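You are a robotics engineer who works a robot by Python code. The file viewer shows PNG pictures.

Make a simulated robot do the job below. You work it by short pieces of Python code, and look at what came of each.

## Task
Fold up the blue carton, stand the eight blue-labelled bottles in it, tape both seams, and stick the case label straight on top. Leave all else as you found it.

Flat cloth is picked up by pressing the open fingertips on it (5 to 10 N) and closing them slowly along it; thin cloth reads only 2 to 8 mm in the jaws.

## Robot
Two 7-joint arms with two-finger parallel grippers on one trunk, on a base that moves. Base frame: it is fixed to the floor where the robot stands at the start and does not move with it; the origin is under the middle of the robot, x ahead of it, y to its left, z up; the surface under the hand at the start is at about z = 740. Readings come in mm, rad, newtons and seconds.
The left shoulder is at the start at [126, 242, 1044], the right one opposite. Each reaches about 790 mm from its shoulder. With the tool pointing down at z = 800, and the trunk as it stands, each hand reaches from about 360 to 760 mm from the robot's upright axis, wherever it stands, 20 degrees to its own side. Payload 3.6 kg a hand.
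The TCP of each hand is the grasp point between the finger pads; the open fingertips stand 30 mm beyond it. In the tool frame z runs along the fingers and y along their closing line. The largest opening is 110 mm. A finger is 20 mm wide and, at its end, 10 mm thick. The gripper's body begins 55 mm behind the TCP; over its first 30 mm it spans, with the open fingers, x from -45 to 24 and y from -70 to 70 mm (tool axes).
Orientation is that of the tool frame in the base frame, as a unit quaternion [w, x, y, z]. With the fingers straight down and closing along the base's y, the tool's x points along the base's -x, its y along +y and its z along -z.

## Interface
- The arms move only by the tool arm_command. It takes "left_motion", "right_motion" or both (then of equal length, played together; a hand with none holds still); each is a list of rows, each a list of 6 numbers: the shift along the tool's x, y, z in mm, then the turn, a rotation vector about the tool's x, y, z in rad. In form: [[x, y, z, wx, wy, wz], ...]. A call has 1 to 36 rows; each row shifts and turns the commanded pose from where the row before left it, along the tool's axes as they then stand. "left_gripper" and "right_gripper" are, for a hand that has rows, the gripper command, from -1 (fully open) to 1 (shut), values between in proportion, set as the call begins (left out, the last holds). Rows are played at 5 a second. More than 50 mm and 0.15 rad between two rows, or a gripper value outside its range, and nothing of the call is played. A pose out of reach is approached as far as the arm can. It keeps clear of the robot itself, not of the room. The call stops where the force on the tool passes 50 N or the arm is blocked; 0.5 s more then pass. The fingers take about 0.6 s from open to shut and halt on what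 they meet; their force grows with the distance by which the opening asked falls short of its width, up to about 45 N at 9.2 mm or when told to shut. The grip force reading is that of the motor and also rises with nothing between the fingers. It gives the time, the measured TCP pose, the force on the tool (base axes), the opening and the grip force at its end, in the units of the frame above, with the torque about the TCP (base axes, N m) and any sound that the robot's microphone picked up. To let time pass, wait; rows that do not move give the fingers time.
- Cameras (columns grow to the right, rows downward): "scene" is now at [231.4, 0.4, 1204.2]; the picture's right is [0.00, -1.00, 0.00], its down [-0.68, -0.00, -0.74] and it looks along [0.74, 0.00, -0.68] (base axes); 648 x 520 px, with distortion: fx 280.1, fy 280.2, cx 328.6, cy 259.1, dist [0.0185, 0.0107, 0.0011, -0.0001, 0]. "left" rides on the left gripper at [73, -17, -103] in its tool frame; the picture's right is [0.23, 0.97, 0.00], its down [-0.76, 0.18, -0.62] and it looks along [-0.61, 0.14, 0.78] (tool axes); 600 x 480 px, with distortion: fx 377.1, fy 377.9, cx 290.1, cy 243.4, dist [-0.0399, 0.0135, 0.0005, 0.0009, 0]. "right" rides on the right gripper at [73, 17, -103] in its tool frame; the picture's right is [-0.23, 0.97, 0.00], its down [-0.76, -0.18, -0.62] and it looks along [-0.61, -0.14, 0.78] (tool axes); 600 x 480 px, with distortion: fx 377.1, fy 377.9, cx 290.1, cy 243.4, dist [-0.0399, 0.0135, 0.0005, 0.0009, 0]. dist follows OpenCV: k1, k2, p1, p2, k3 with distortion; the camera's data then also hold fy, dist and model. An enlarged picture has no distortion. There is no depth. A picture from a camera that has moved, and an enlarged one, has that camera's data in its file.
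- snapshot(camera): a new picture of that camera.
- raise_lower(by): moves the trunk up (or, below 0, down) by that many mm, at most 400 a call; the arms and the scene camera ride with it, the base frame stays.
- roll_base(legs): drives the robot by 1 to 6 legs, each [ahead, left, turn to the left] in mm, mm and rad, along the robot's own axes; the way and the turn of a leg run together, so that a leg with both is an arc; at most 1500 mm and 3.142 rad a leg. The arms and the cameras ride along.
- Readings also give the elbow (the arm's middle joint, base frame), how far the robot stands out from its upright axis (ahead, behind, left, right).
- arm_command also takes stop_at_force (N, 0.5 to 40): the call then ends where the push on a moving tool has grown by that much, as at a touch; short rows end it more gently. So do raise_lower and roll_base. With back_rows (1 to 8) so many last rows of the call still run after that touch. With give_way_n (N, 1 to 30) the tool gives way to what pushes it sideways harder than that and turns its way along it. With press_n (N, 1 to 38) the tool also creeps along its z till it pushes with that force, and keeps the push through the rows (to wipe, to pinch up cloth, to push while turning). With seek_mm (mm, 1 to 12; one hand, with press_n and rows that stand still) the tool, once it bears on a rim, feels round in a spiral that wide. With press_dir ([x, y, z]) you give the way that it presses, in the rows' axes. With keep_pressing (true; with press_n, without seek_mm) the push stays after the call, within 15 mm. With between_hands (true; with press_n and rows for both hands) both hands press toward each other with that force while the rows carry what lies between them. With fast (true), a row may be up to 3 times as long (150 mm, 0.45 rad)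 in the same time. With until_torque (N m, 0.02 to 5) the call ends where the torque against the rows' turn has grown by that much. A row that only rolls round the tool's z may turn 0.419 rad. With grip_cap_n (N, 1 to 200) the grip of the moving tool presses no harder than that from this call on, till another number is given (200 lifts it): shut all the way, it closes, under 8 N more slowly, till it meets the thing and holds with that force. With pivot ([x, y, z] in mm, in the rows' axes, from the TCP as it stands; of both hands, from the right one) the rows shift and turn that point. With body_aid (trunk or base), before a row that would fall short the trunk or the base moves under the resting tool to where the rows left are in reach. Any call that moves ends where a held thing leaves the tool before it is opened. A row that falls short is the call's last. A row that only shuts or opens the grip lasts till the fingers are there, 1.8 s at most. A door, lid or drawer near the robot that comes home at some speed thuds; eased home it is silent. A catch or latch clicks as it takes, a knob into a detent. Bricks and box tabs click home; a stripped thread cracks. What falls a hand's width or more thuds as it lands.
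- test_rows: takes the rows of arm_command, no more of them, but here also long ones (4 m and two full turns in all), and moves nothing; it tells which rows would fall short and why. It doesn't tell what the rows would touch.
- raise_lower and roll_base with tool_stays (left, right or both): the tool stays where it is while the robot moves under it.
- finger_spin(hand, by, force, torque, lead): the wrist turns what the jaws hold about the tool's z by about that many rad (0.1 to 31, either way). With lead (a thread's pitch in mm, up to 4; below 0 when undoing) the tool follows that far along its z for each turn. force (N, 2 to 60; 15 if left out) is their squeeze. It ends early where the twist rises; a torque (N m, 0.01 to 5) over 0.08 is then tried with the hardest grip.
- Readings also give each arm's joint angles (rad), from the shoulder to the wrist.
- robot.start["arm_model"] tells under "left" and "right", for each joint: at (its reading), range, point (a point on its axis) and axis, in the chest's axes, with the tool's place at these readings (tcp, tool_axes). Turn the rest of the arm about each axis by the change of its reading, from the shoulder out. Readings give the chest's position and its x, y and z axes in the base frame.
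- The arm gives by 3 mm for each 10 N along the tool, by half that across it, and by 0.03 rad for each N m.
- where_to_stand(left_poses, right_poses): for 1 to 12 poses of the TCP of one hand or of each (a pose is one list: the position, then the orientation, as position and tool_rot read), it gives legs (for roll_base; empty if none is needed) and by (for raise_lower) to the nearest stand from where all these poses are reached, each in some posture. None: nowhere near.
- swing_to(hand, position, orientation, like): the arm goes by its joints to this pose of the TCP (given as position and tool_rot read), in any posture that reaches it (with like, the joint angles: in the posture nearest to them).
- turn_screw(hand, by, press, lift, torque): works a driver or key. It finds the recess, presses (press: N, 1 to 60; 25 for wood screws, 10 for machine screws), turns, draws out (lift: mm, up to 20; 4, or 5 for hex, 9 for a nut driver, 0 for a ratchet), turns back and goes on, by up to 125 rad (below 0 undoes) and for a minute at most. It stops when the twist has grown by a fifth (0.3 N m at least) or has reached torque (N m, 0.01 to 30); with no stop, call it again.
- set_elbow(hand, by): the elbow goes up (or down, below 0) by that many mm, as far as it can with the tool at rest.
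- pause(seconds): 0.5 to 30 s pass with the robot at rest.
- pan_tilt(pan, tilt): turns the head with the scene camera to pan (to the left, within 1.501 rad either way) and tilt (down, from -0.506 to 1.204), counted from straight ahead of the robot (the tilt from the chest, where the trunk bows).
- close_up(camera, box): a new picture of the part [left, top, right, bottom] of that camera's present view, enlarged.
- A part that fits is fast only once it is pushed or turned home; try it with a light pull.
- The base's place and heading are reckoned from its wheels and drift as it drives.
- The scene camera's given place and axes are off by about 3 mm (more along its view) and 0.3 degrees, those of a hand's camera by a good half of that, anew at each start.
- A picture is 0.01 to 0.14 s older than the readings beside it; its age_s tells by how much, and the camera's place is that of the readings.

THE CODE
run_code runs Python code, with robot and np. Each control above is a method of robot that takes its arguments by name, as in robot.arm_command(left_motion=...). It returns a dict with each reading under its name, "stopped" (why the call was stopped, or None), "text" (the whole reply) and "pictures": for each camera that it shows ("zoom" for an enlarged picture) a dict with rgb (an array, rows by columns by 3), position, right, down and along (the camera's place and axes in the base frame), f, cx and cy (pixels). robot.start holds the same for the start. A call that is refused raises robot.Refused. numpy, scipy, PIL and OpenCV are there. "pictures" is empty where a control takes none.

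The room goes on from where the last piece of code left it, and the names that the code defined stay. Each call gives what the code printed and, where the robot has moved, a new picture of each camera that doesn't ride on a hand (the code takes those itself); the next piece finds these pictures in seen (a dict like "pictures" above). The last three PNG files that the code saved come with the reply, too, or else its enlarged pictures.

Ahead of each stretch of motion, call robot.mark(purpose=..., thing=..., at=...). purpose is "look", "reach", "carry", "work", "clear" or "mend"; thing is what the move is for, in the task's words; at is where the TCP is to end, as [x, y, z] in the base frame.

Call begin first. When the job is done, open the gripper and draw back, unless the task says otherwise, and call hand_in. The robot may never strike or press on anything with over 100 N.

Request:
begin()

```text
The code runs in /workdir/runs/start0.
clock: 0.0
left_position: [382.5, 152.3, 1037.1]
left_tool_rot: [-0.002, 0.0, 1.0, 0.0]
left_force: [0.2, -0.9, -0.9]
left_torque: [0.01, -0.03, 0.03]
left_opening: 110.0
left_finger_force: 0.0
left_joint angles: [2.541, 0.752, -1.623, 2.187, 2.857, -1.983, 2.093]
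left_elbow: [321.6, 434.0, 1194.0]
right_position: [387.5, -142.6, 1002.4]
right_tool_rot: [-0.001, 0.0, 1.0, 0.0]
right_force: [0.7, -0.3, -0.2]
right_torque: [-0.02, 0.0, -0.01]
right_opening: 110.1
right_finger_force: 0.1
right_joint angles: [2.335, 0.728, -1.51, 2.236, -1.738, 2.014, -2.274]
right_elbow: [349.1, -429.4, 1157.3]
trunk travel left (down, up): [-163.0, 600.0]
robot x, y, heading: [2.2, -0.0, 0.004]
stands out: [446.0, 270.0, 496.0, 490.0]
chest position: [107.5, 0.7, 1049.5]
chest axes: [[0.9549, 0.0, -0.297], [0.0, 1.0, 0.0], [0.297, 0.0, 0.9549]]
head pan, tilt: [0.005, 0.744]
at 0 s; pictures: scene
```

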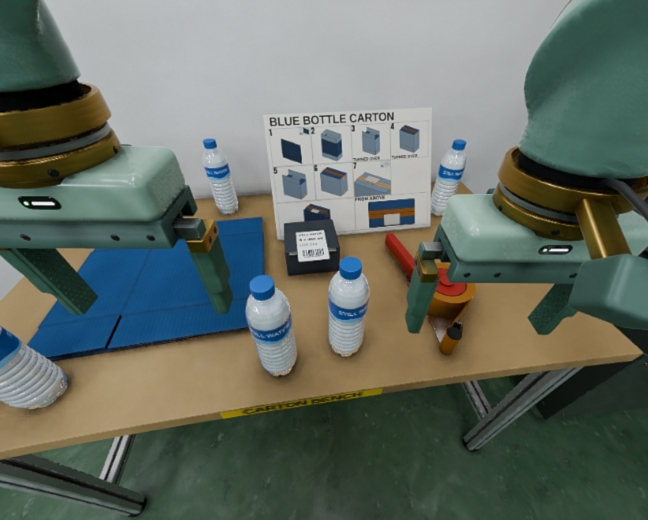

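```python
from PIL import Image
import json
print(robot.start.keys())
print(robot.start["arm_model"])
def save(p,name,scale=1):
    im=Image.fromarray(p['rgb'].astype(np.uint8))
    if scale!=1: im=im.resize((int(im.width*scale),int(im.height*scale)),Image.LANCZOS)
    im.save(name)
z=robot.close_up(camera="scene",box=[255,100,445,250])
print(z['text'])
save(z['pictures']['zoom'],'card.png')
l=robot.snapshot(camera="left"); save(l['pictures']['left'],'l.png')
r=robot.snapshot(camera="right"); save(r['pictures']['right'],'r.png')
print({k:v for k,v in l['pictures']['left'].items() if k!='rgb'})
```

```text
dict_keys(['stopped', 'text', 'clock', 'left_position', 'left_tool_rot', 'left_force', 'left_torque', 'left_opening', 'left_finger_force', 'left_joint angles', 'left_elbow', 'right_position', 'right_tool_rot', 'right_force', 'right_torque', 'right_opening', 'right_finger_force', 'right_joint angles', 'right_elbow', 'trunk travel left (down, up)', 'robot x, y, heading', 'stands out', 'chest position', 'chest axes', 'head pan, tilt', 'pictures', 'arm_model'])
{'left': {'at': [2.54068, 0.75154, -1.62298, 2.1876, 2.85658, -1.98252, 2.09213], 'range': [[-1.15192, 2.96706], [-0.40143, 2.56563], [-2.56563, 2.56563], [0.03491, 2.51327], [-2.86234, 2.86234], [-2.86234, 2.86234], [-3.00197, 3.00197]], 'point': [[19.3, 173.7, 0.1], [19.3, 241.7, 0.1], [57.9, 305.6, 56.6], [160.5, 433.5, 203.8], [187.8, 346.1, 235.0], [209.4, 152.2, 251.9], [225.7, 152.3, 199.4]], 'axis': [[0.0, -1.0, 0.0], [-0.8252, 0.0, 0.5649], [-0.4127, -0.6828, -0.6029], [0.8039, 0.0381, -0.5935], [-0.1106, 0.9901, -0.0862], [-0.8656, 0.4307, 0.2553], [-0.2963, -0.0003, 0.9551]], 'slides': [False, False, False, False, False, False, False], 'tcp': [265.7, 152.3, 70.5], 'tool_axes': [[-0.9551, -0.0006, -0.2963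], [-0.0007, 1.0, 0.0001], [0.2963, 0.0003, -0.9551]]}, 'right': {'at': [2.33543, 0.72745, -1.50936, 2.23559, -1.73748, 2.01359, -2.27347], 'range': [[-1.15192, 2.96706], [-0.40143, 2.56563], [-2.56563, 2.56563], [0.03491, 2.51327], [-2.86234, 2.86234], [-2.86234, 2.86234], [-3.00197, 3.00197]], 'point': [[19.3, -173.7, 0.1], [19.3, -241.7, 0.1], [69.7, -304.0, 48.5], [200.1, -427.5, 176.2], [221.3, -337.4, 204.3], [223.4, -142.2, 219.5], [239.7, -142.2, 167.0]], 'axis': [[0.0, -1.0, 0.0], [0.6927, 0.0, -0.7212], [0.5387, -0.665, 0.5173], [-0.7208, -0.0459, 0.6916], [0.011, 0.9969, 0.0776], [-0.4827, 0.5595, -0.6738], [0.2966, -0.0003, -0.955]], 'slides': [False, False, False, False, False, False, False], 'tcp': [279.8, -142.3, 38.1], 'tool_axes': [[-0.955, 0.0, -0.2966], [0.0001, 1.0, -0.0003], [0.2966, -0.0003, -0.955]]}}
3.42 times; it has an f, cx and cy of its own
{'position': array([ 310.9,  135.8, 1141.2]), 'right': array([-2.275e-01,  9.738e-01, -8.000e-04]), 'down': array([0.7619, 0.1785, 0.6226]), 'along': array([ 0.6065,  0.141 , -0.7825]), 'f': 377.1, 'cx': 290.1, 'cy': 243.4, 'fy': 377.9, 'dist': array([-0.0399,  0.0135,  0.0005,  0.0009,  0.    ]), 'model': 'radial', 'age_s': 0.028}
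at 0 s; pictures: card.png, l.png, r.png
```

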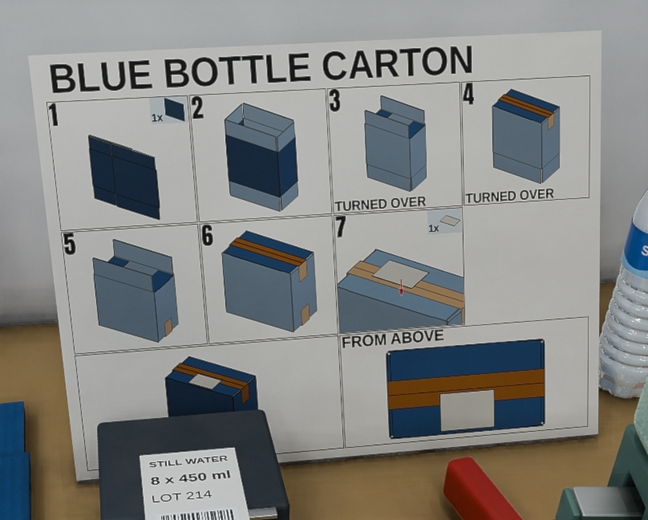

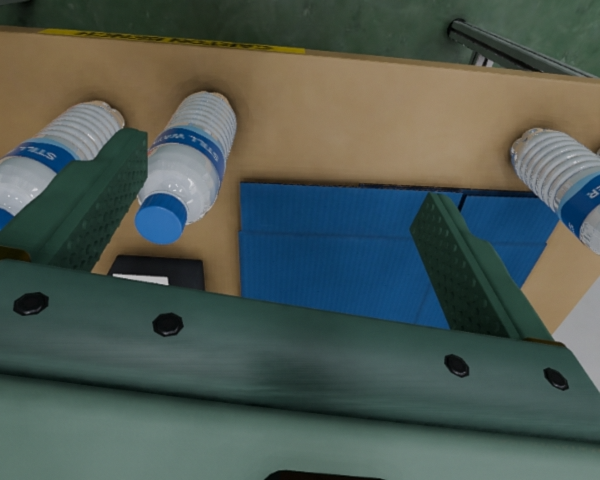

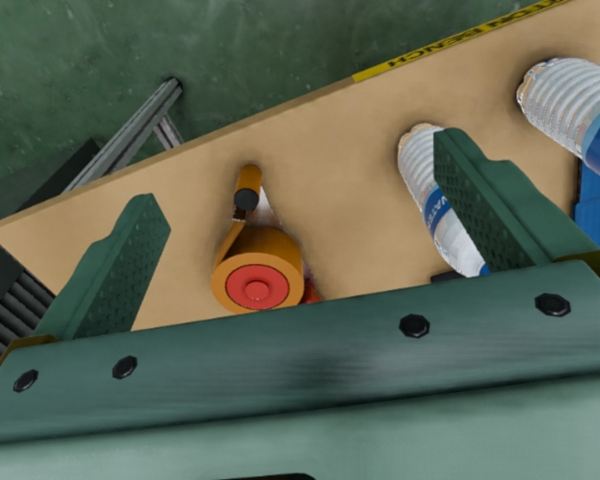

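```python
def zoom(cam,box,name):
    z=robot.close_up(camera=cam,box=box); save(z['pictures']['zoom'],name); return z['pictures']['zoom']
zoom("scene",[268,118,358,190],'a.png')
zoom("scene",[345,115,435,187],'b.png')
zoom("scene",[345,165,435,237],'c.png')
```

```text
at 0 s; pictures: a.png, b.png, c.png
```

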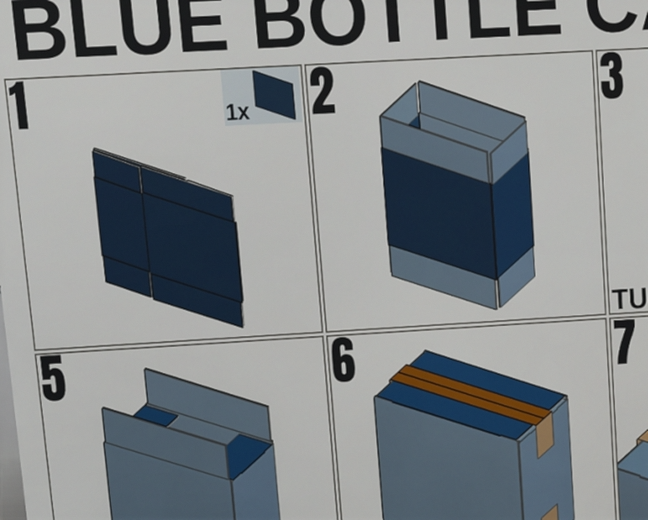

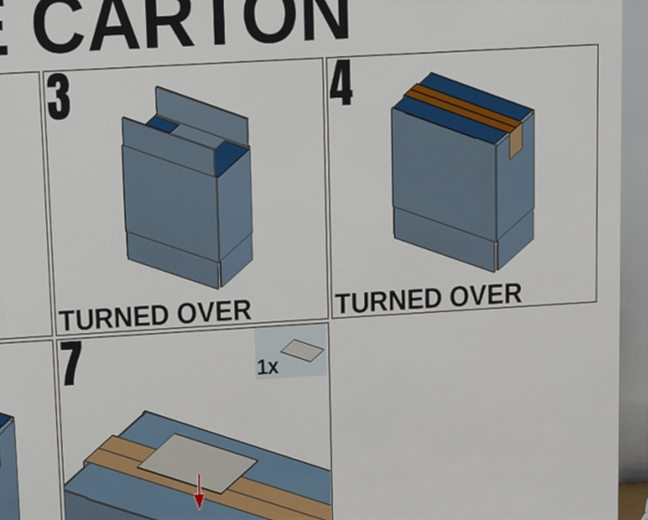

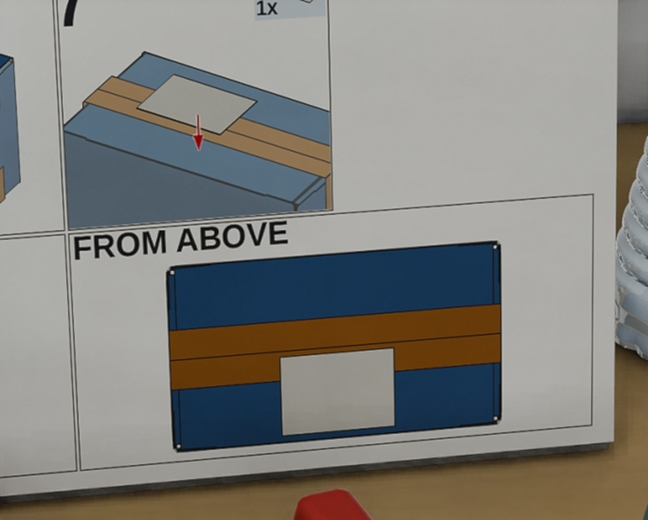

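```python
zoom("scene",[268,195,368,285],'a.png')
zoom("scene",[360,220,530,370],'b.png')
zoom("scene",[10,190,290,400],'c.png')
```

```text
at 0 s; pictures: a.png, b.png, c.png
```

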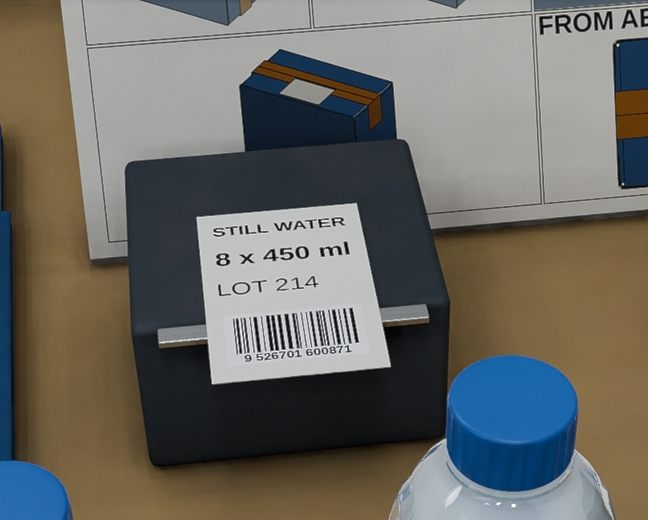

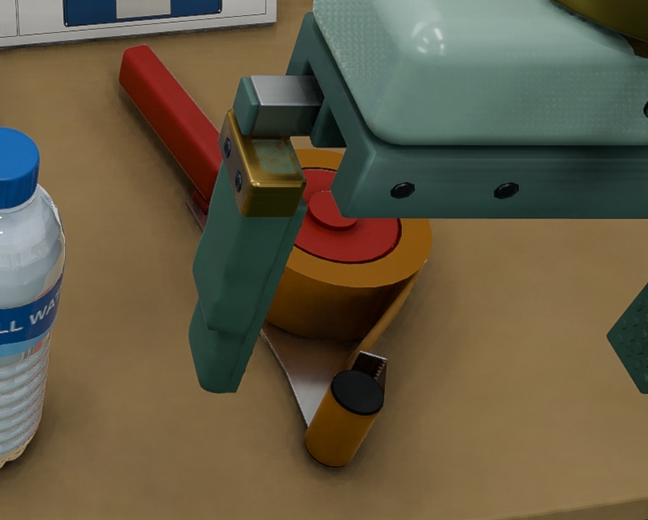

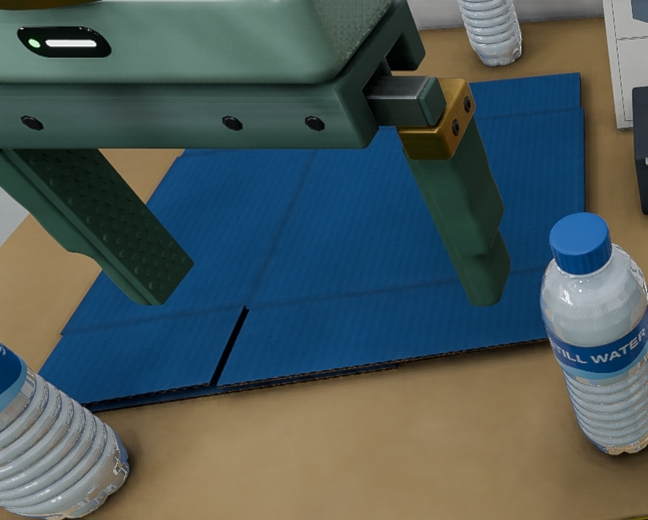

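```python
S0=robot.snapshot(camera="scene")['pictures']['scene']
L0=l['pictures']['left']; R0=r['pictures']['right']
robot.mark(purpose="look",thing="bottles",at=[382,152,1037])
a=robot.pan_tilt(pan=0.8,tilt=0.75); print(a['text'])
S1=robot.snapshot(camera="scene")['pictures']['scene']; save(S1,'a.png',1.5)
a=robot.pan_tilt(pan=-0.8,tilt=0.75)
S2=robot.snapshot(camera="scene")['pictures']['scene']; save(S2,'b.png',1.5)
```

```text
clock: 1.5
left_position: [382.8, 152.4, 1037.0]
left_tool_rot: [-0.002, 0.0, 1.0, 0.0]
left_force: [1.3, 0.7, 0.0]
left_torque: [0.0, -0.01, -0.07]
left_opening: 110.0
left_finger_force: 0.0
left_joint angles: [2.539, 0.752, -1.623, 2.187, 2.857, -1.983, 2.091]
left_elbow: [321.6, 434.0, 1194.0]
right_position: [387.7, -142.6, 1002.5]
right_tool_rot: [-0.001, 0.0, 1.0, 0.0]
right_force: [0.0, 0.4, -0.6]
right_torque: [-0.01, -0.01, 0.0]
right_opening: 110.1
right_finger_force: 0.3
right_joint angles: [2.335, 0.728, -1.51, 2.234, -1.737, 2.014, -2.276]
right_elbow: [349.1, -429.4, 1157.3]
trunk travel left (down, up): [-163.0, 600.0]
robot x, y, heading: [2.2, -0.0, 0.004]
stands out: [446.0, 270.0, 496.0, 490.0]
chest position: [107.5, 0.7, 1049.5]
chest axes: [[0.9549, 0.0, -0.297], [0.0, 1.0, 0.0], [0.297, 0.0, 0.9549]]
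head pan, tilt: [0.798, 0.75]
at 4 s; pictures: scene, a.png, b.png
```

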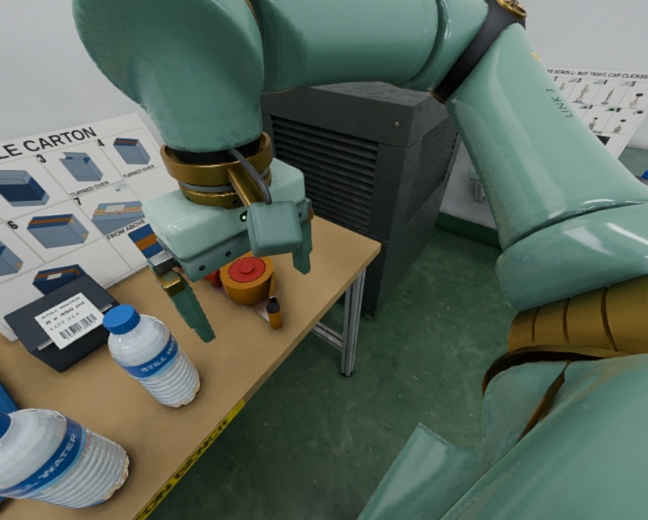

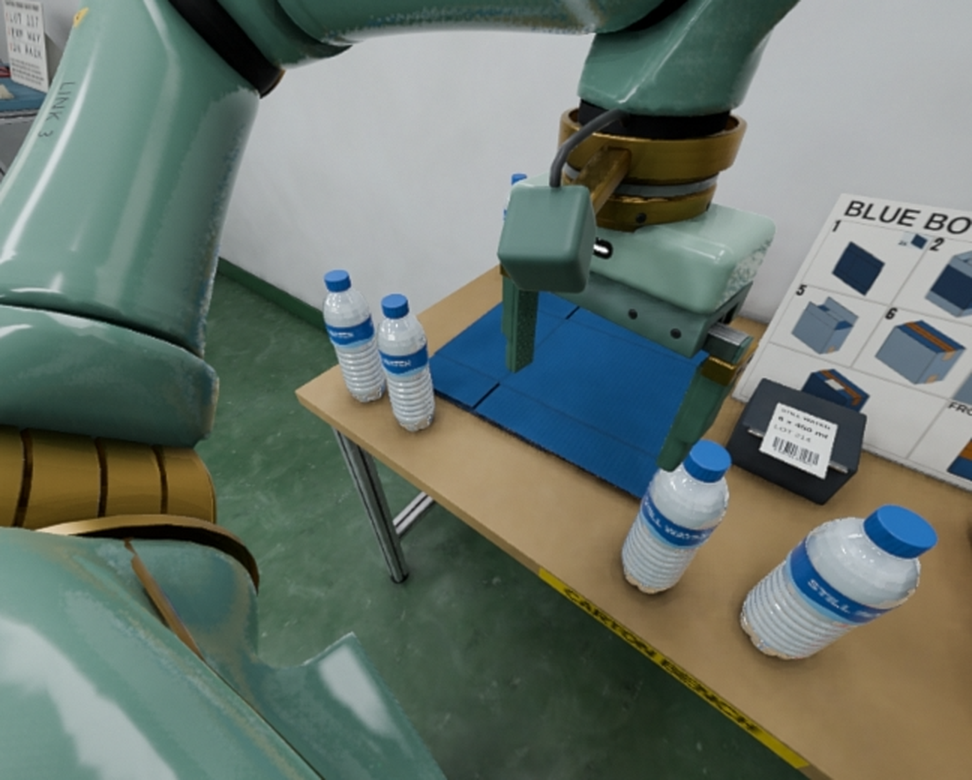

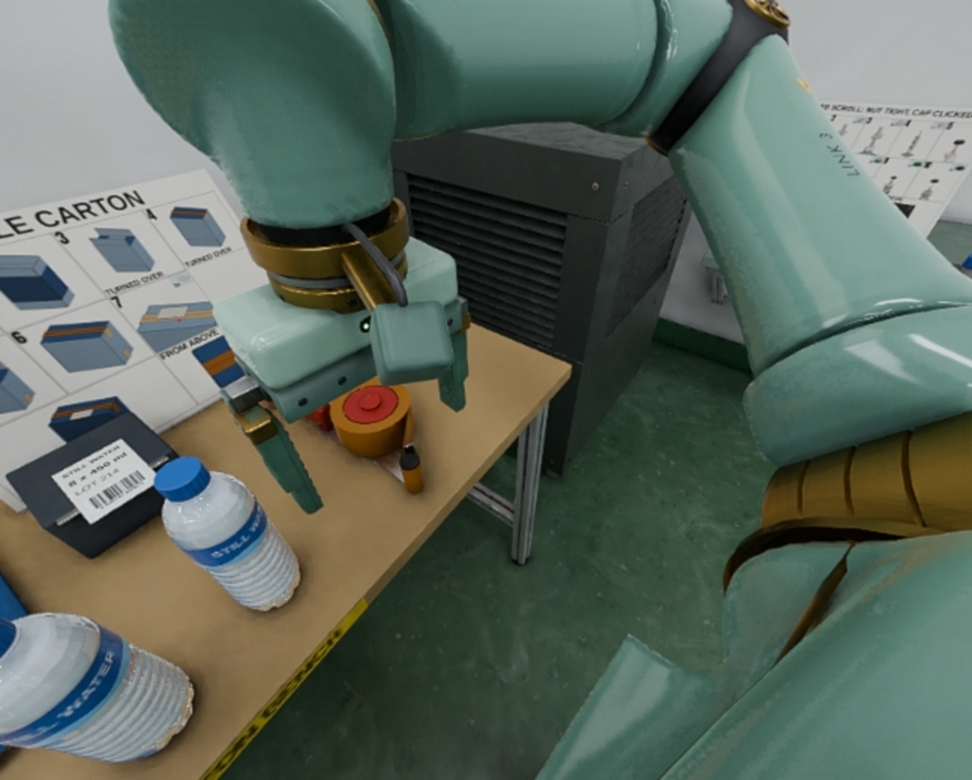

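```python
import cv2
from scipy.spatial.transform import Rotation as Rot
def ray(p,u,v):
    K=np.array([[p['f'],0,p['cx']],[0,p.get('fy',p['f']),p['cy']],[0,0,1.]])
    d=p.get('dist',None)
    if d is not None and np.any(np.array(d)!=0):
        xy=cv2.undistortPointsIter(np.array([[[u,v]]],float),K,np.array(d,float),None,None,(cv2.TERM_CRITERIA_COUNT|cv2.TERM_CRITERIA_EPS,50,1e-9))[0,0]
    else: xy=np.array([(u-K[0,2])/K[0,0],(v-K[1,2])/K[1,1]])
    r=xy[0]*np.array(p['right'])+xy[1]*np.array(p['down'])+np.array(p['along'])
    return np.array(p['position'],float),r/np.linalg.norm(r)
def onz(p,u,v,z=740):
    o,r=ray(p,u,v); return o+r*(z-o[2])/r[2]
def onplane(p,u,v,P,n):
    o,r=ray(p,u,v); n=np.array(n,float); return o+r*((np.array(P)-o)@n)/(r@n)
def proj(p,P):
    P=np.atleast_2d(np.array(P,float)); d=P-np.array(p['position'])
    c=np.stack([d@np.array(p['right']),d@np.array(p['down']),d@np.array(p['along'])],1)
    K=np.array([[p['f'],0,p['cx']],[0,p.get('fy',p['f']),p['cy']],[0,0,1.]])
    dist=np.array(p.get('dist',np.zeros(5)),float) if p.get('dist',None) is not None else np.zeros(5)
    return cv2.projectPoints(c,np.zeros(3),np.zeros(3),K,dist)[0][:,0,:]
def tri(obs):
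    A=np.zeros((3,3));b=np.zeros(3);rs=[]
    for p,u,v in obs:
        o,r=ray(p,u,v);M=np.eye(3)-np.outer(r,r);A+=M;b+=M@o;rs.append((o,M))
    X=np.linalg.solve(A,b)
    return X,[round(float(np.linalg.norm(M@(X-o))),1) for o,M in rs]
np.set_printoptions(precision=1,suppress=True)
def topview(p,z,x0,x1,y0,y1,s=1.0):
    xs=np.arange(x1,x0,-1/s);ys=np.arange(y1,y0,-1/s)
    X,Y=np.meshgrid(xs,ys,indexing='ij');P=np.stack([X.ravel(),Y.ravel(),np.full(X.size,z)],1)
    uv=proj(p,P).astype(np.float32)
    d=(P-np.array(p['position']));al=d@np.array(p['along']);bad=al<0.45*np.linalg.norm(d,axis=1)
    uv[bad]=-10
    im=cv2.remap(p['rgb'].astype(np.uint8),uv[:,0].reshape(X.shape),uv[:,1].reshape(X.shape),cv2.INTER_CUBIC)
    im=np.ascontiguousarray(im)
    for x in range(int(np.ceil(x0/100)*100),int(x1),100):
        r=int((x1-x)*s);cv2.line(im,(0,r),(im.shape[1],r),(255,255,0),1);cv2.putText(im,str(x),(2,r-2),0,0.45,(255,255,0),1)
    for y in range(int(np.ceil(y0/100)*100),int(y1),100):
        c=int((y1-y)*s);cv2.line(im,(c,0),(c,im.shape[0]),(255,255,0),1);cv2.putText(im,str(y),(c+2,12),0,0.45,(255,255,0),1)
    return im
Image.fromarray(topview(S0,740,200,1050,-700,800,0.8)).save('a.png')
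Image.fromarray(topview(S1,740,200,1050,-700,800,0.8)).save('b.png')
Image.fromarray(topview(S2,740,200,1050,-700,800,0.8)).save('c.png')
```

```text
at 4 s; pictures: a.png, b.png, c.png
```

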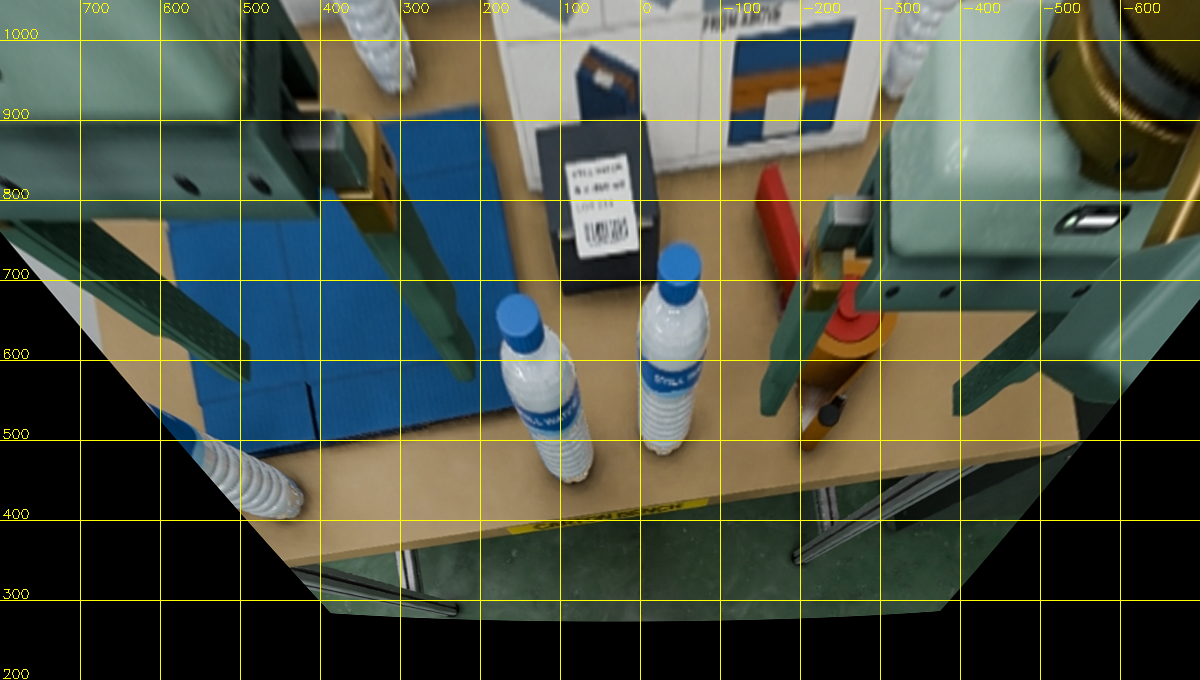

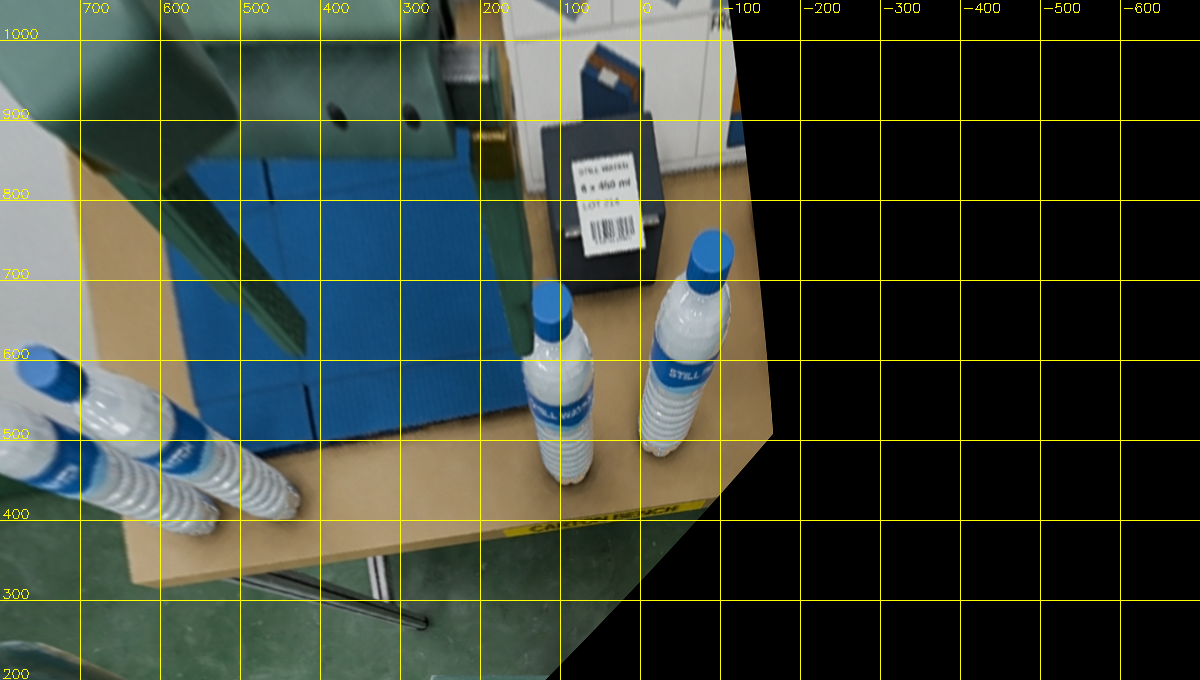

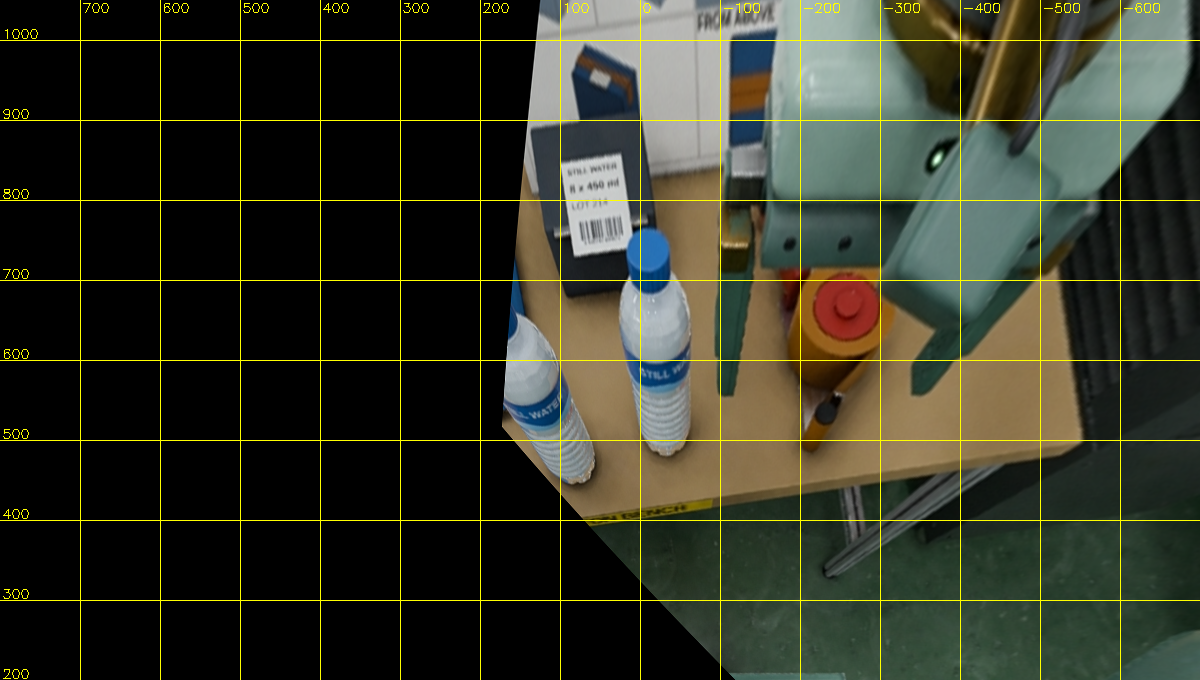

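```python
ZR=zoom("right",[185,150,345,320],'a.png')
ZL=zoom("left",[330,140,560,260],'b.png')
ZS=zoom("scene",[205,245,305,335],'c.png')
```

```text
at 4 s; pictures: a.png, b.png, c.png
```

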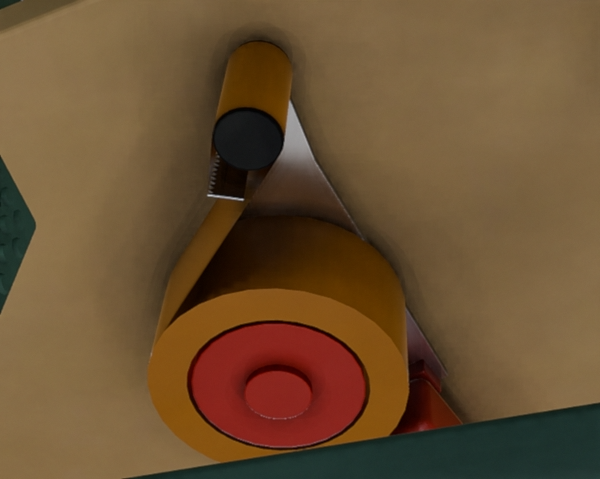

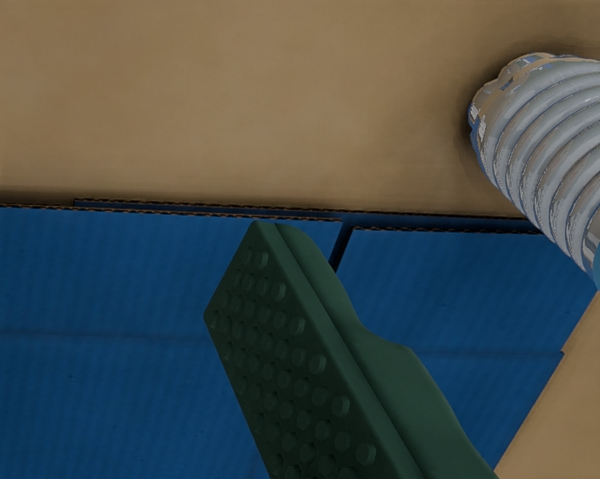

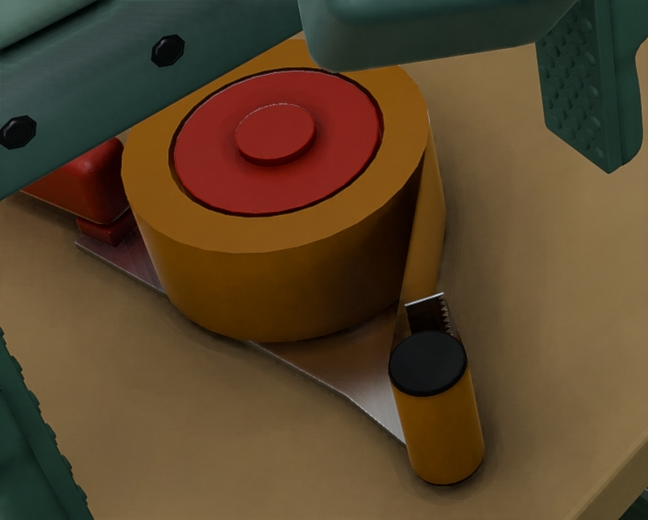

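```python
# table corners
c1=onz(S1,296/1.5,393/1.5); c2=onz(S2,571/1.5,367/1.5); print(c1,c2,np.linalg.norm(c1-c2))
print(tri([(S0,642,353),(S2,571/1.5,367/1.5)]))
ang=np.arctan2(c2[0]-c1[0],c1[1]-c2[1]);print(np.degrees(ang))
# slot front end on top layer
print('slot',tri([(ZL,342,222),(S0,106.5,350),(S1,473/1.5,409/1.5)]))
print('caps',tri([(S0,262,284),(L0,158,224),(S1,709/1.5,457/1.5)]),tri([(S0,350.5,264.5),(S1,901/1.5,527/1.5),(S2,180/1.5,475/1.5)]))
print('C front',tri([(L0,240.5,182.5),(S0,247,327.5)]))
for n,uv in dict(Cf=(240.5,182.5),Cc=(240,230),Bf=(358.5,183.5),Ac=(546,246)).items(): print(n,onz(L0,*uv,745))
for n,uv in dict(Cb=(262.5,217),Cbc=(263.5,231)).items(): print(n,onz(S0,*uv,745))
Image.fromarray(topview(L0,745,350,700,50,650,1.6)).save('a.png')
Image.fromarray(topview(S1,745,400,950,100,700,1.6)).save('b.png')
Image.fromarray(topview(S0,745,400,1000,100,700,1.6)).save('c.png')
```

```text
[321.1 626.9 740. ] [ 494.7 -547.1  740. ] 1186.8091195994614
(array([ 514.2, -579.4,  710.1]), [0.8, 0.8])
8.412522621185467
slot (array([493.1, 395.4, 745.8]), [1.4, 1.8, 3.1])
caps (array([466.9,  85.8, 944.1]), [1.5, 1.2, 2.6]) (array([524.7, -30. , 922.4]), [1.2, 0.8, 0.4])
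C front (array([491. , 130.9, 822.5]), [4.6, 4.6])
Cf [541.3 128.5 745. ]
Cc [611.2 138.3 745. ]
Bf [510.5 266.  745. ]
Ac [542.4 549.1 745. ]
Cb [909.7 194.6 745. ]
Cbc [842.7 180.  745. ]
at 4 s; pictures: a.png, b.png, c.png
```

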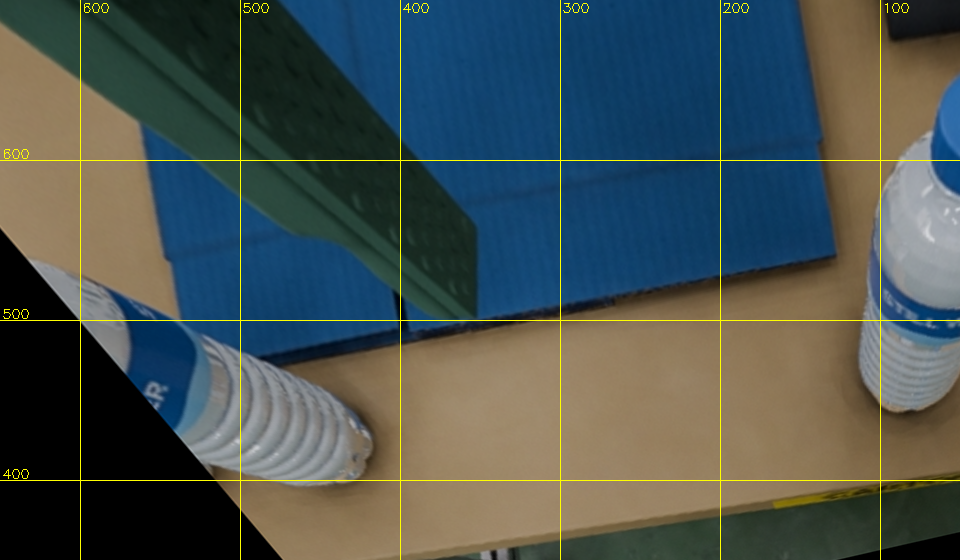

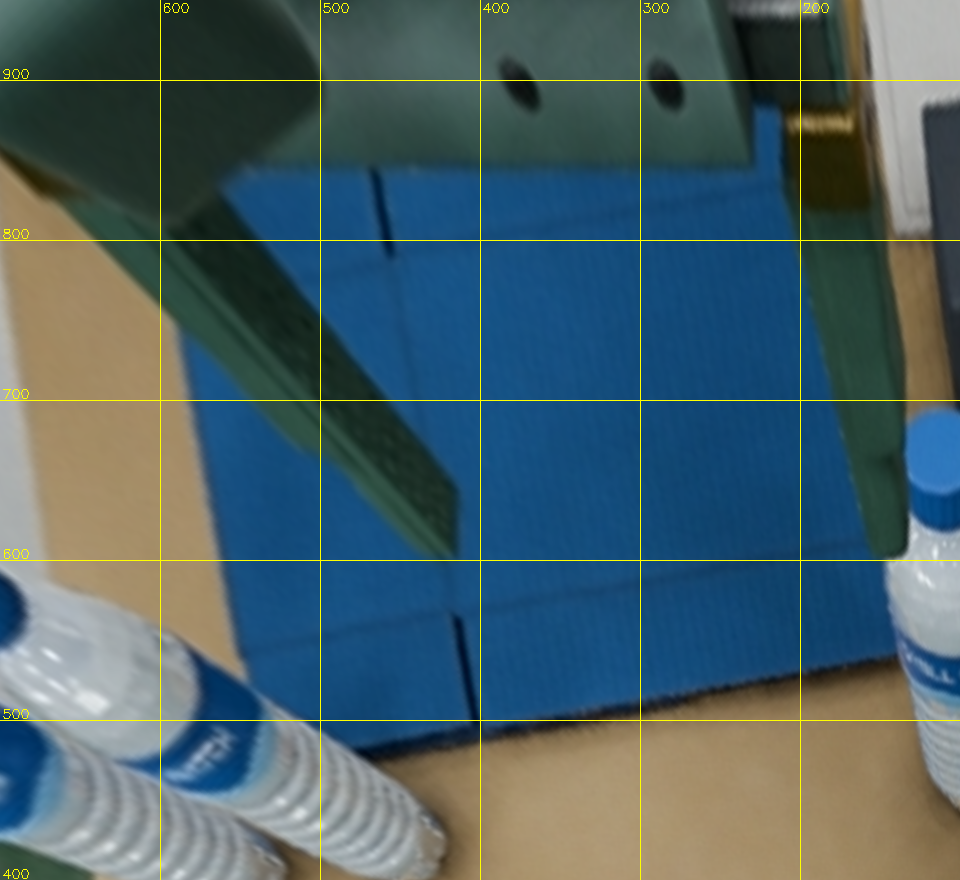

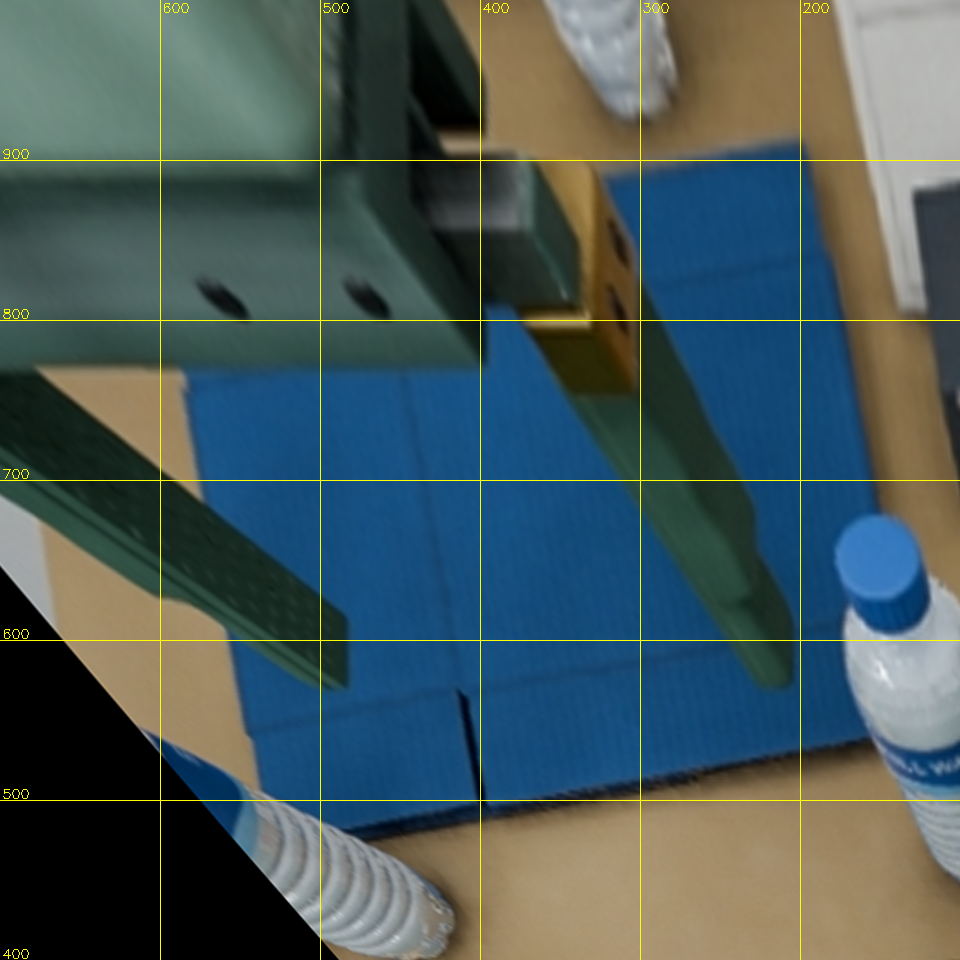

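```python
TA=np.radians(8.4); TO=np.array([408.,40.,0.]); TR=Rot.from_euler('z',TA).as_matrix()
def T2B(p): return TR@np.array(p,float)+TO
def B2T(p): return TR.T@(np.array(p,float)-TO)
def q2R(q): return Rot.from_quat([q[1],q[2],q[3],q[0]]).as_matrix()
def R2q(R): q=Rot.from_matrix(R).as_quat(); return [q[3],q[0],q[1],q[2]]
def mkR(z,x=None,y=None):
    z=np.array(z,float);z/=np.linalg.norm(z)
    if x is not None:
        x=np.array(x,float);x=x-z*(x@z);x/=np.linalg.norm(x);y=np.cross(z,x)
    else:
        y=np.array(y,float);y=y-z*(y@z);y/=np.linalg.norm(y);x=np.cross(y,z)
    return np.stack([x,y,z],1)
def rot(ax,deg): ax=np.array(ax,float); return Rot.from_rotvec(ax/np.linalg.norm(ax)*np.radians(deg)).as_matrix()
def camT(p):
    q=dict(p); q['position']=B2T(p['position'])
    for k in('right','down','along'): q[k]=TR.T@np.array(p[k])
    return q
ST={}
def upd(r):
    ST.update({k:v for k,v in r.items() if k!='pictures'}); return r
def pose(h): return B2T(ST[h+'_position']), TR.T@q2R(ST[h+'_tool_rot'])
def show(r=None):
    if r is not None: upd(r)
    print('t',ST['clock'],'stopped:',ST['stopped'])
    for h in('left','right'):
        p,R=pose(h)
        print(h,'p',p,'z',np.round(R[:,2],2).tolist(),'x',np.round(R[:,0],2).tolist(),'F',TR.T@np.array(ST[h+'_force']),'M',np.round(TR.T@np.array(ST[h+'_torque']),2).tolist(),'open',ST[h+'_opening'],'gf',ST[h+'_finger_force'])
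        print('   q',np.round(ST[h+'_joint angles'],2).tolist(),'elbow',B2T(ST[h+'_elbow']))
    known=set(robot.start.keys())
    for ln in ST['text'].split('\n'):
        if ln.split(':')[0] not in known: print('  >>',ln)
def snap(cam,name=None,scale=1):
    p=robot.snapshot(camera=cam)['pictures'][cam]
    if name: save(p,name,scale)
    return camT(p)
def zoom(cam,box,name):
    z=robot.close_up(camera=cam,box=[int(b) for b in box]); save(z['pictures']['zoom'],name); return camT(z['pictures']['zoom'])
robot.mark(purpose="look",thing="table edge",at=[382,152,1037])
show(robot.pan_tilt(pan=0.0,tilt=1.2))
S3=snap('scene','a.png',1.5)
for n,P in dict(Cf=[541.3,128.5,745],Cc=[611.2,138.3,745],Ac=[542.4,549.1,745],slot=[493,398,746],Cb=[909.7,194.6,745],Cbc=[842.7,180,745]).items(): print(n,B2T(P))
print(B2T([2.2,0,0]))
```

```text
t 5.1 stopped: None
left p [  -8.5  114.9 1037. ] z [-0.0, 0.0, -1.0] x [-0.99, 0.15, 0.0] F [-0.5  0.3  0.5] M [-0.01, 0.0, -0.03] open 110.0 gf 0.1
   q [2.54, 0.75, -1.62, 2.19, 2.86, -1.98, 2.09] elbow [ -27.9  402.4 1194. ]
right p [ -46.7 -177.7 1002.5] z [-0.0, 0.0, -1.0] x [-0.99, 0.15, 0.0] F [ 0.5 -0.9 -0.3] M [0.01, 0.03, 0.0] open 110.1 gf 0.1
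   q [2.34, 0.73, -1.51, 2.23, -1.74, 2.01, -2.28] elbow [-126.8 -455.8 1157.3]
Cf [144.8  68.1 745. ]
Cc [215.4  67.6 745. ]
Ac [207.3 484.  745. ]
slot [136.4 341.7 746. ]
Cb [518.9  79.7 745. ]
Cbc [450.5  75.  745. ]
[-407.3   19.7    0. ]
at 5 s; pictures: scene, a.png
```

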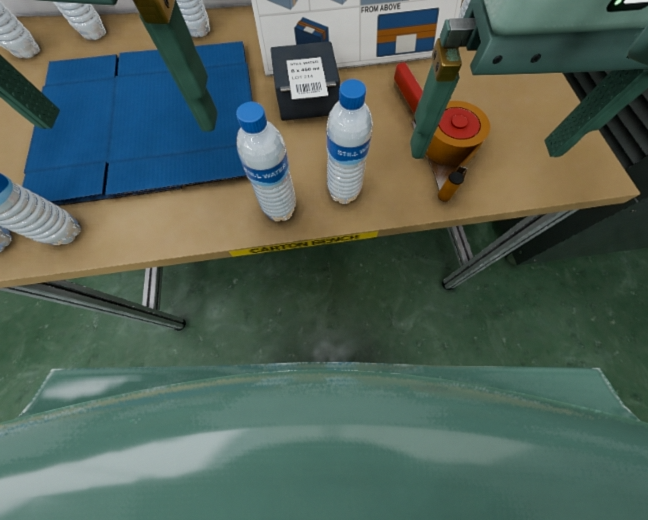

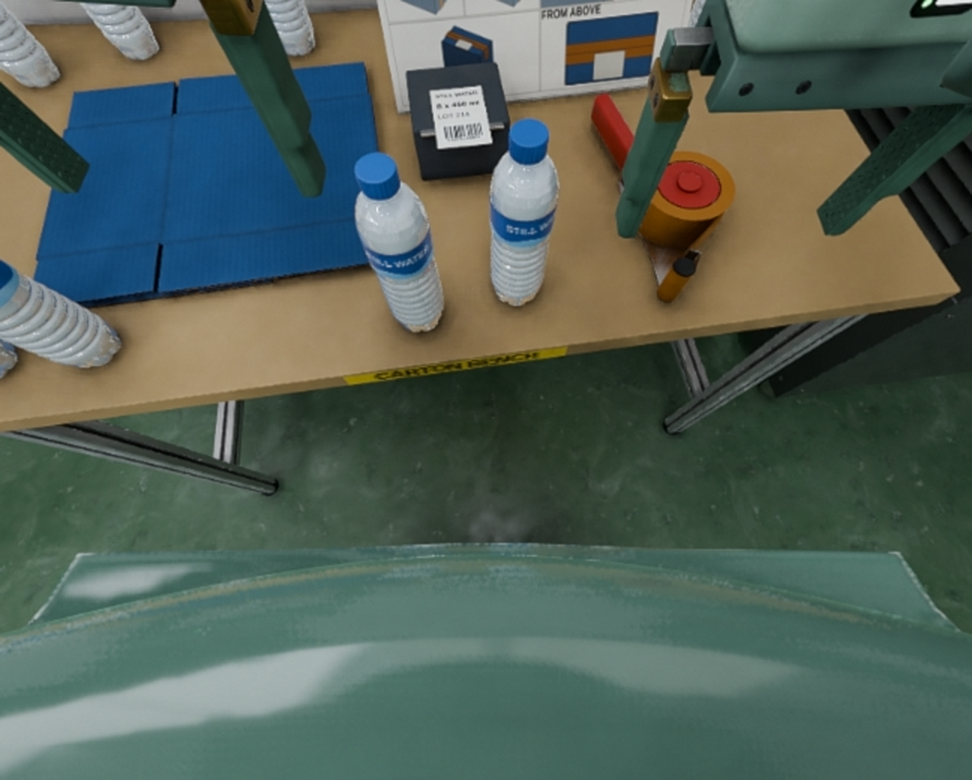

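```python
S0,S1,S2,L0,R0=[camT(p) for p in (S0,S1,S2,L0,R0)]
Image.fromarray(topview(S3,740,-50,700,-650,650,0.9)).save('a.png')
AM=robot.start['arm_model']
def fk(h,q,full=False):
    m=AM[h];R=np.eye(3);t=np.zeros(3);pts=[];axs=[]
    for i in range(7):
        a=np.array(m['axis'][i]);a=a/np.linalg.norm(a);p=np.array(m['point'][i])
        pts.append(R@p+t);axs.append(R@a)
        Ri=Rot.from_rotvec(a*(q[i]-m['at'][i])).as_matrix()
        t=R@(p-Ri@p)+t;R=R@Ri
    P=R@np.array(m['tcp'])+t;Rt=R@np.array(m['tool_axes']).T
    return (P,Rt,np.array(pts),np.array(axs)) if full else (P,Rt)
def chest():
    return B2T(ST['chest position']),TR.T@np.array(ST['chest axes']).T
def ik(h,P,R,q0,ch=None,it=60,center=0.02):
    cp,cR=ch if ch is not None else chest()
    Pc=cR.T@(np.array(P,float)-cp);Rc=cR.T@R
    rg=np.array(AM[h]['range']);q=np.array(q0,float);mid=rg.mean(1);half=(rg[:,1]-rg[:,0])/2
    for k in range(it):
        p,r,pts,axs=fk(h,q,True)
        e=np.r_[(Pc-p)/300,Rot.from_matrix(Rc@r.T).as_rotvec()]
        J=np.vstack([np.cross(axs,p-pts).T/300,axs.T])
        Ji=J.T@np.linalg.inv(J@J.T+2e-3*np.eye(6))
        dq=Ji@e
        if k<it-8: dq+=(np.eye(7)-Ji@J)@(-center*8*((q-mid)/half)**5)
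        n=np.abs(dq).max()
        if n>0.3:dq*=0.3/n
        q=np.clip(q+dq,rg[:,0]+0.01,rg[:,1]-0.01)
    p,r,pts,axs=fk(h,q,True)
    return q,np.linalg.norm(Pc-p),np.linalg.norm(Rot.from_matrix(Rc@r.T).as_rotvec()),cR@pts[3]+cp
for h in('left','right'):
    P,R=fk(h,ST[h+'_joint angles']);cp,cR=chest();print(cR@P+cp,pose(h)[0])
print(chest())
```

```text
[  -8.9  115.7 1037.6] [  -8.5  114.9 1037. ]
[ -48.  -176.6 1002.8] [ -46.7 -177.7 1002.5]
(array([-303. ,    5. , 1049.5]), array([[ 0.9,  0.1,  0.3],
       [-0.1,  1. , -0. ],
       [-0.3,  0. ,  1. ]]))
at 5 s; pictures: a.png
```

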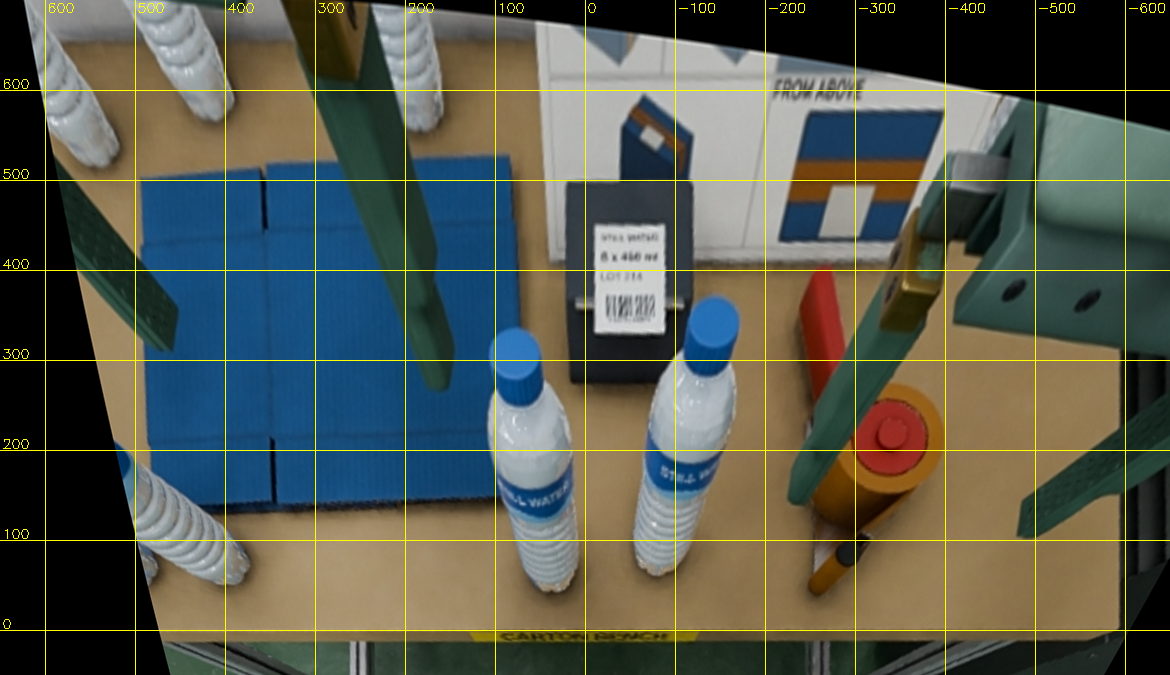

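```python
def height_over(p,u,v,xy):
    o,r=ray(p,u,v); t=((np.array(xy)-o[:2])@r[:2])/(r[:2]@r[:2]); return o+t*r
print(height_over(S3,251,111.5,[72,36]),height_over(S3,353,88,[91,-84]))
print(tri([(S3,251,111.5),(S0,262,284),(S1,709/1.5,457/1.5)]))
Rb=np.array(ST['chest axes']).T; Rb=rot([0,1,0],17.3)
def chest_at(u,v,z=1049.5,yaw=0,bow=17.3,fw=105):
    Ry=rot([0,0,1],yaw); return (np.array([u,v,z])+Ry@np.array([fw,0,0]),Ry@rot([0,1,0],bow))
def track(h,wps,q0,ch,n=12,verbose=True):
    q=np.array(q0);P0,R0_=fk(h,q);P0=ch[1]@P0+ch[0];R0_=ch[1]@R0_
    for P,R in wps:
        rv=Rot.from_matrix(R@R0_.T).as_rotvec();worst=0
        for s in np.linspace(0,1,n+1)[1:]:
            q,e,er,el=ik(h,P0+(np.array(P)-P0)*s,Rot.from_rotvec(rv*s).as_matrix()@R0_,q,ch,it=16)
            worst=max(worst,e+er*300)
        if verbose: print(h,np.array(P,float),'err %.0f/%.0f'%(e+er*300,worst),np.round(q,2).tolist(),'elb',el)
        P0,R0_=np.array(P,float),R
    return q
ch=chest_at(-300,280)
s,c=np.sin(np.radians(28)),np.cos(np.radians(28))
RLo=mkR([0,-s,-c],x=[0,1,0]); RRi=mkR([0,s,-c],x=[0,1,0]); RRo=mkR([0,s,-c],x=[0,-1,0])
qL=track('left',[([310,520,900],RLo),([310,510,770],RLo)],ST['left_joint angles'],ch)
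qR=track('right',[([310,40,900],RRi),([310,40,770],RRi),([310,190,880],RRi)],ST['right_joint angles'],ch)
qR=track('right',[([310,40,900],RRo),([310,40,770],RRo),([310,190,880],RRo)],ST['right_joint angles'],ch)
```

```text
[ 71.9  36.8 937.3] [ 91.2 -83.  937.4]
(array([ 78.2,  38.2, 930.8]), [0.9, 0.3, 1.1])
left [310. 520. 900.] err 0/0 [1.65, 0.81, -1.13, 1.41, 2.38, -1.88, -0.38] elb [  54.7  729.4 1003.5]
left [310. 510. 770.] err 0/0 [1.31, 0.72, -0.98, 1.36, 2.08, -1.72, -0.57] elb [ 43.2 710.4 924.1]
right [310.  40. 900.] err 0/0 [1.89, 0.85, -1.52, 1.41, -1.65, 1.65, -1.53] elb [  51.1 -177.1 1048.6]
right [310.  40. 770.] err 0/0 [1.62, 0.82, -1.51, 1.35, -1.66, 1.41, -1.56] elb [  51.2 -169.2  986.5]
right [310. 190. 880.] err 0/0 [1.85, 0.56, -1.52, 1.44, -1.7, 1.47, -1.17] elb [ 103.7 -101.9 1038.1]
right [310.  40. 900.] err 504/504 [1.98, 0.86, -1.66, 1.42, -1.54, 1.56, -2.99] elb [  48.7 -178.5 1065. ]
right [310.  40. 770.] err 510/510 [1.69, 0.82, -1.62, 1.36, -1.57, 1.33, -2.99] elb [  52.9 -170.6 1000.1]
right [310. 190. 880.] err 391/497 [1.93, 0.56, -1.65, 1.44, -1.57, 1.37, -2.99] elb [ 102.9 -102.9 1057.4]
at 5 s; pictures: none, as the robot has not moved
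```

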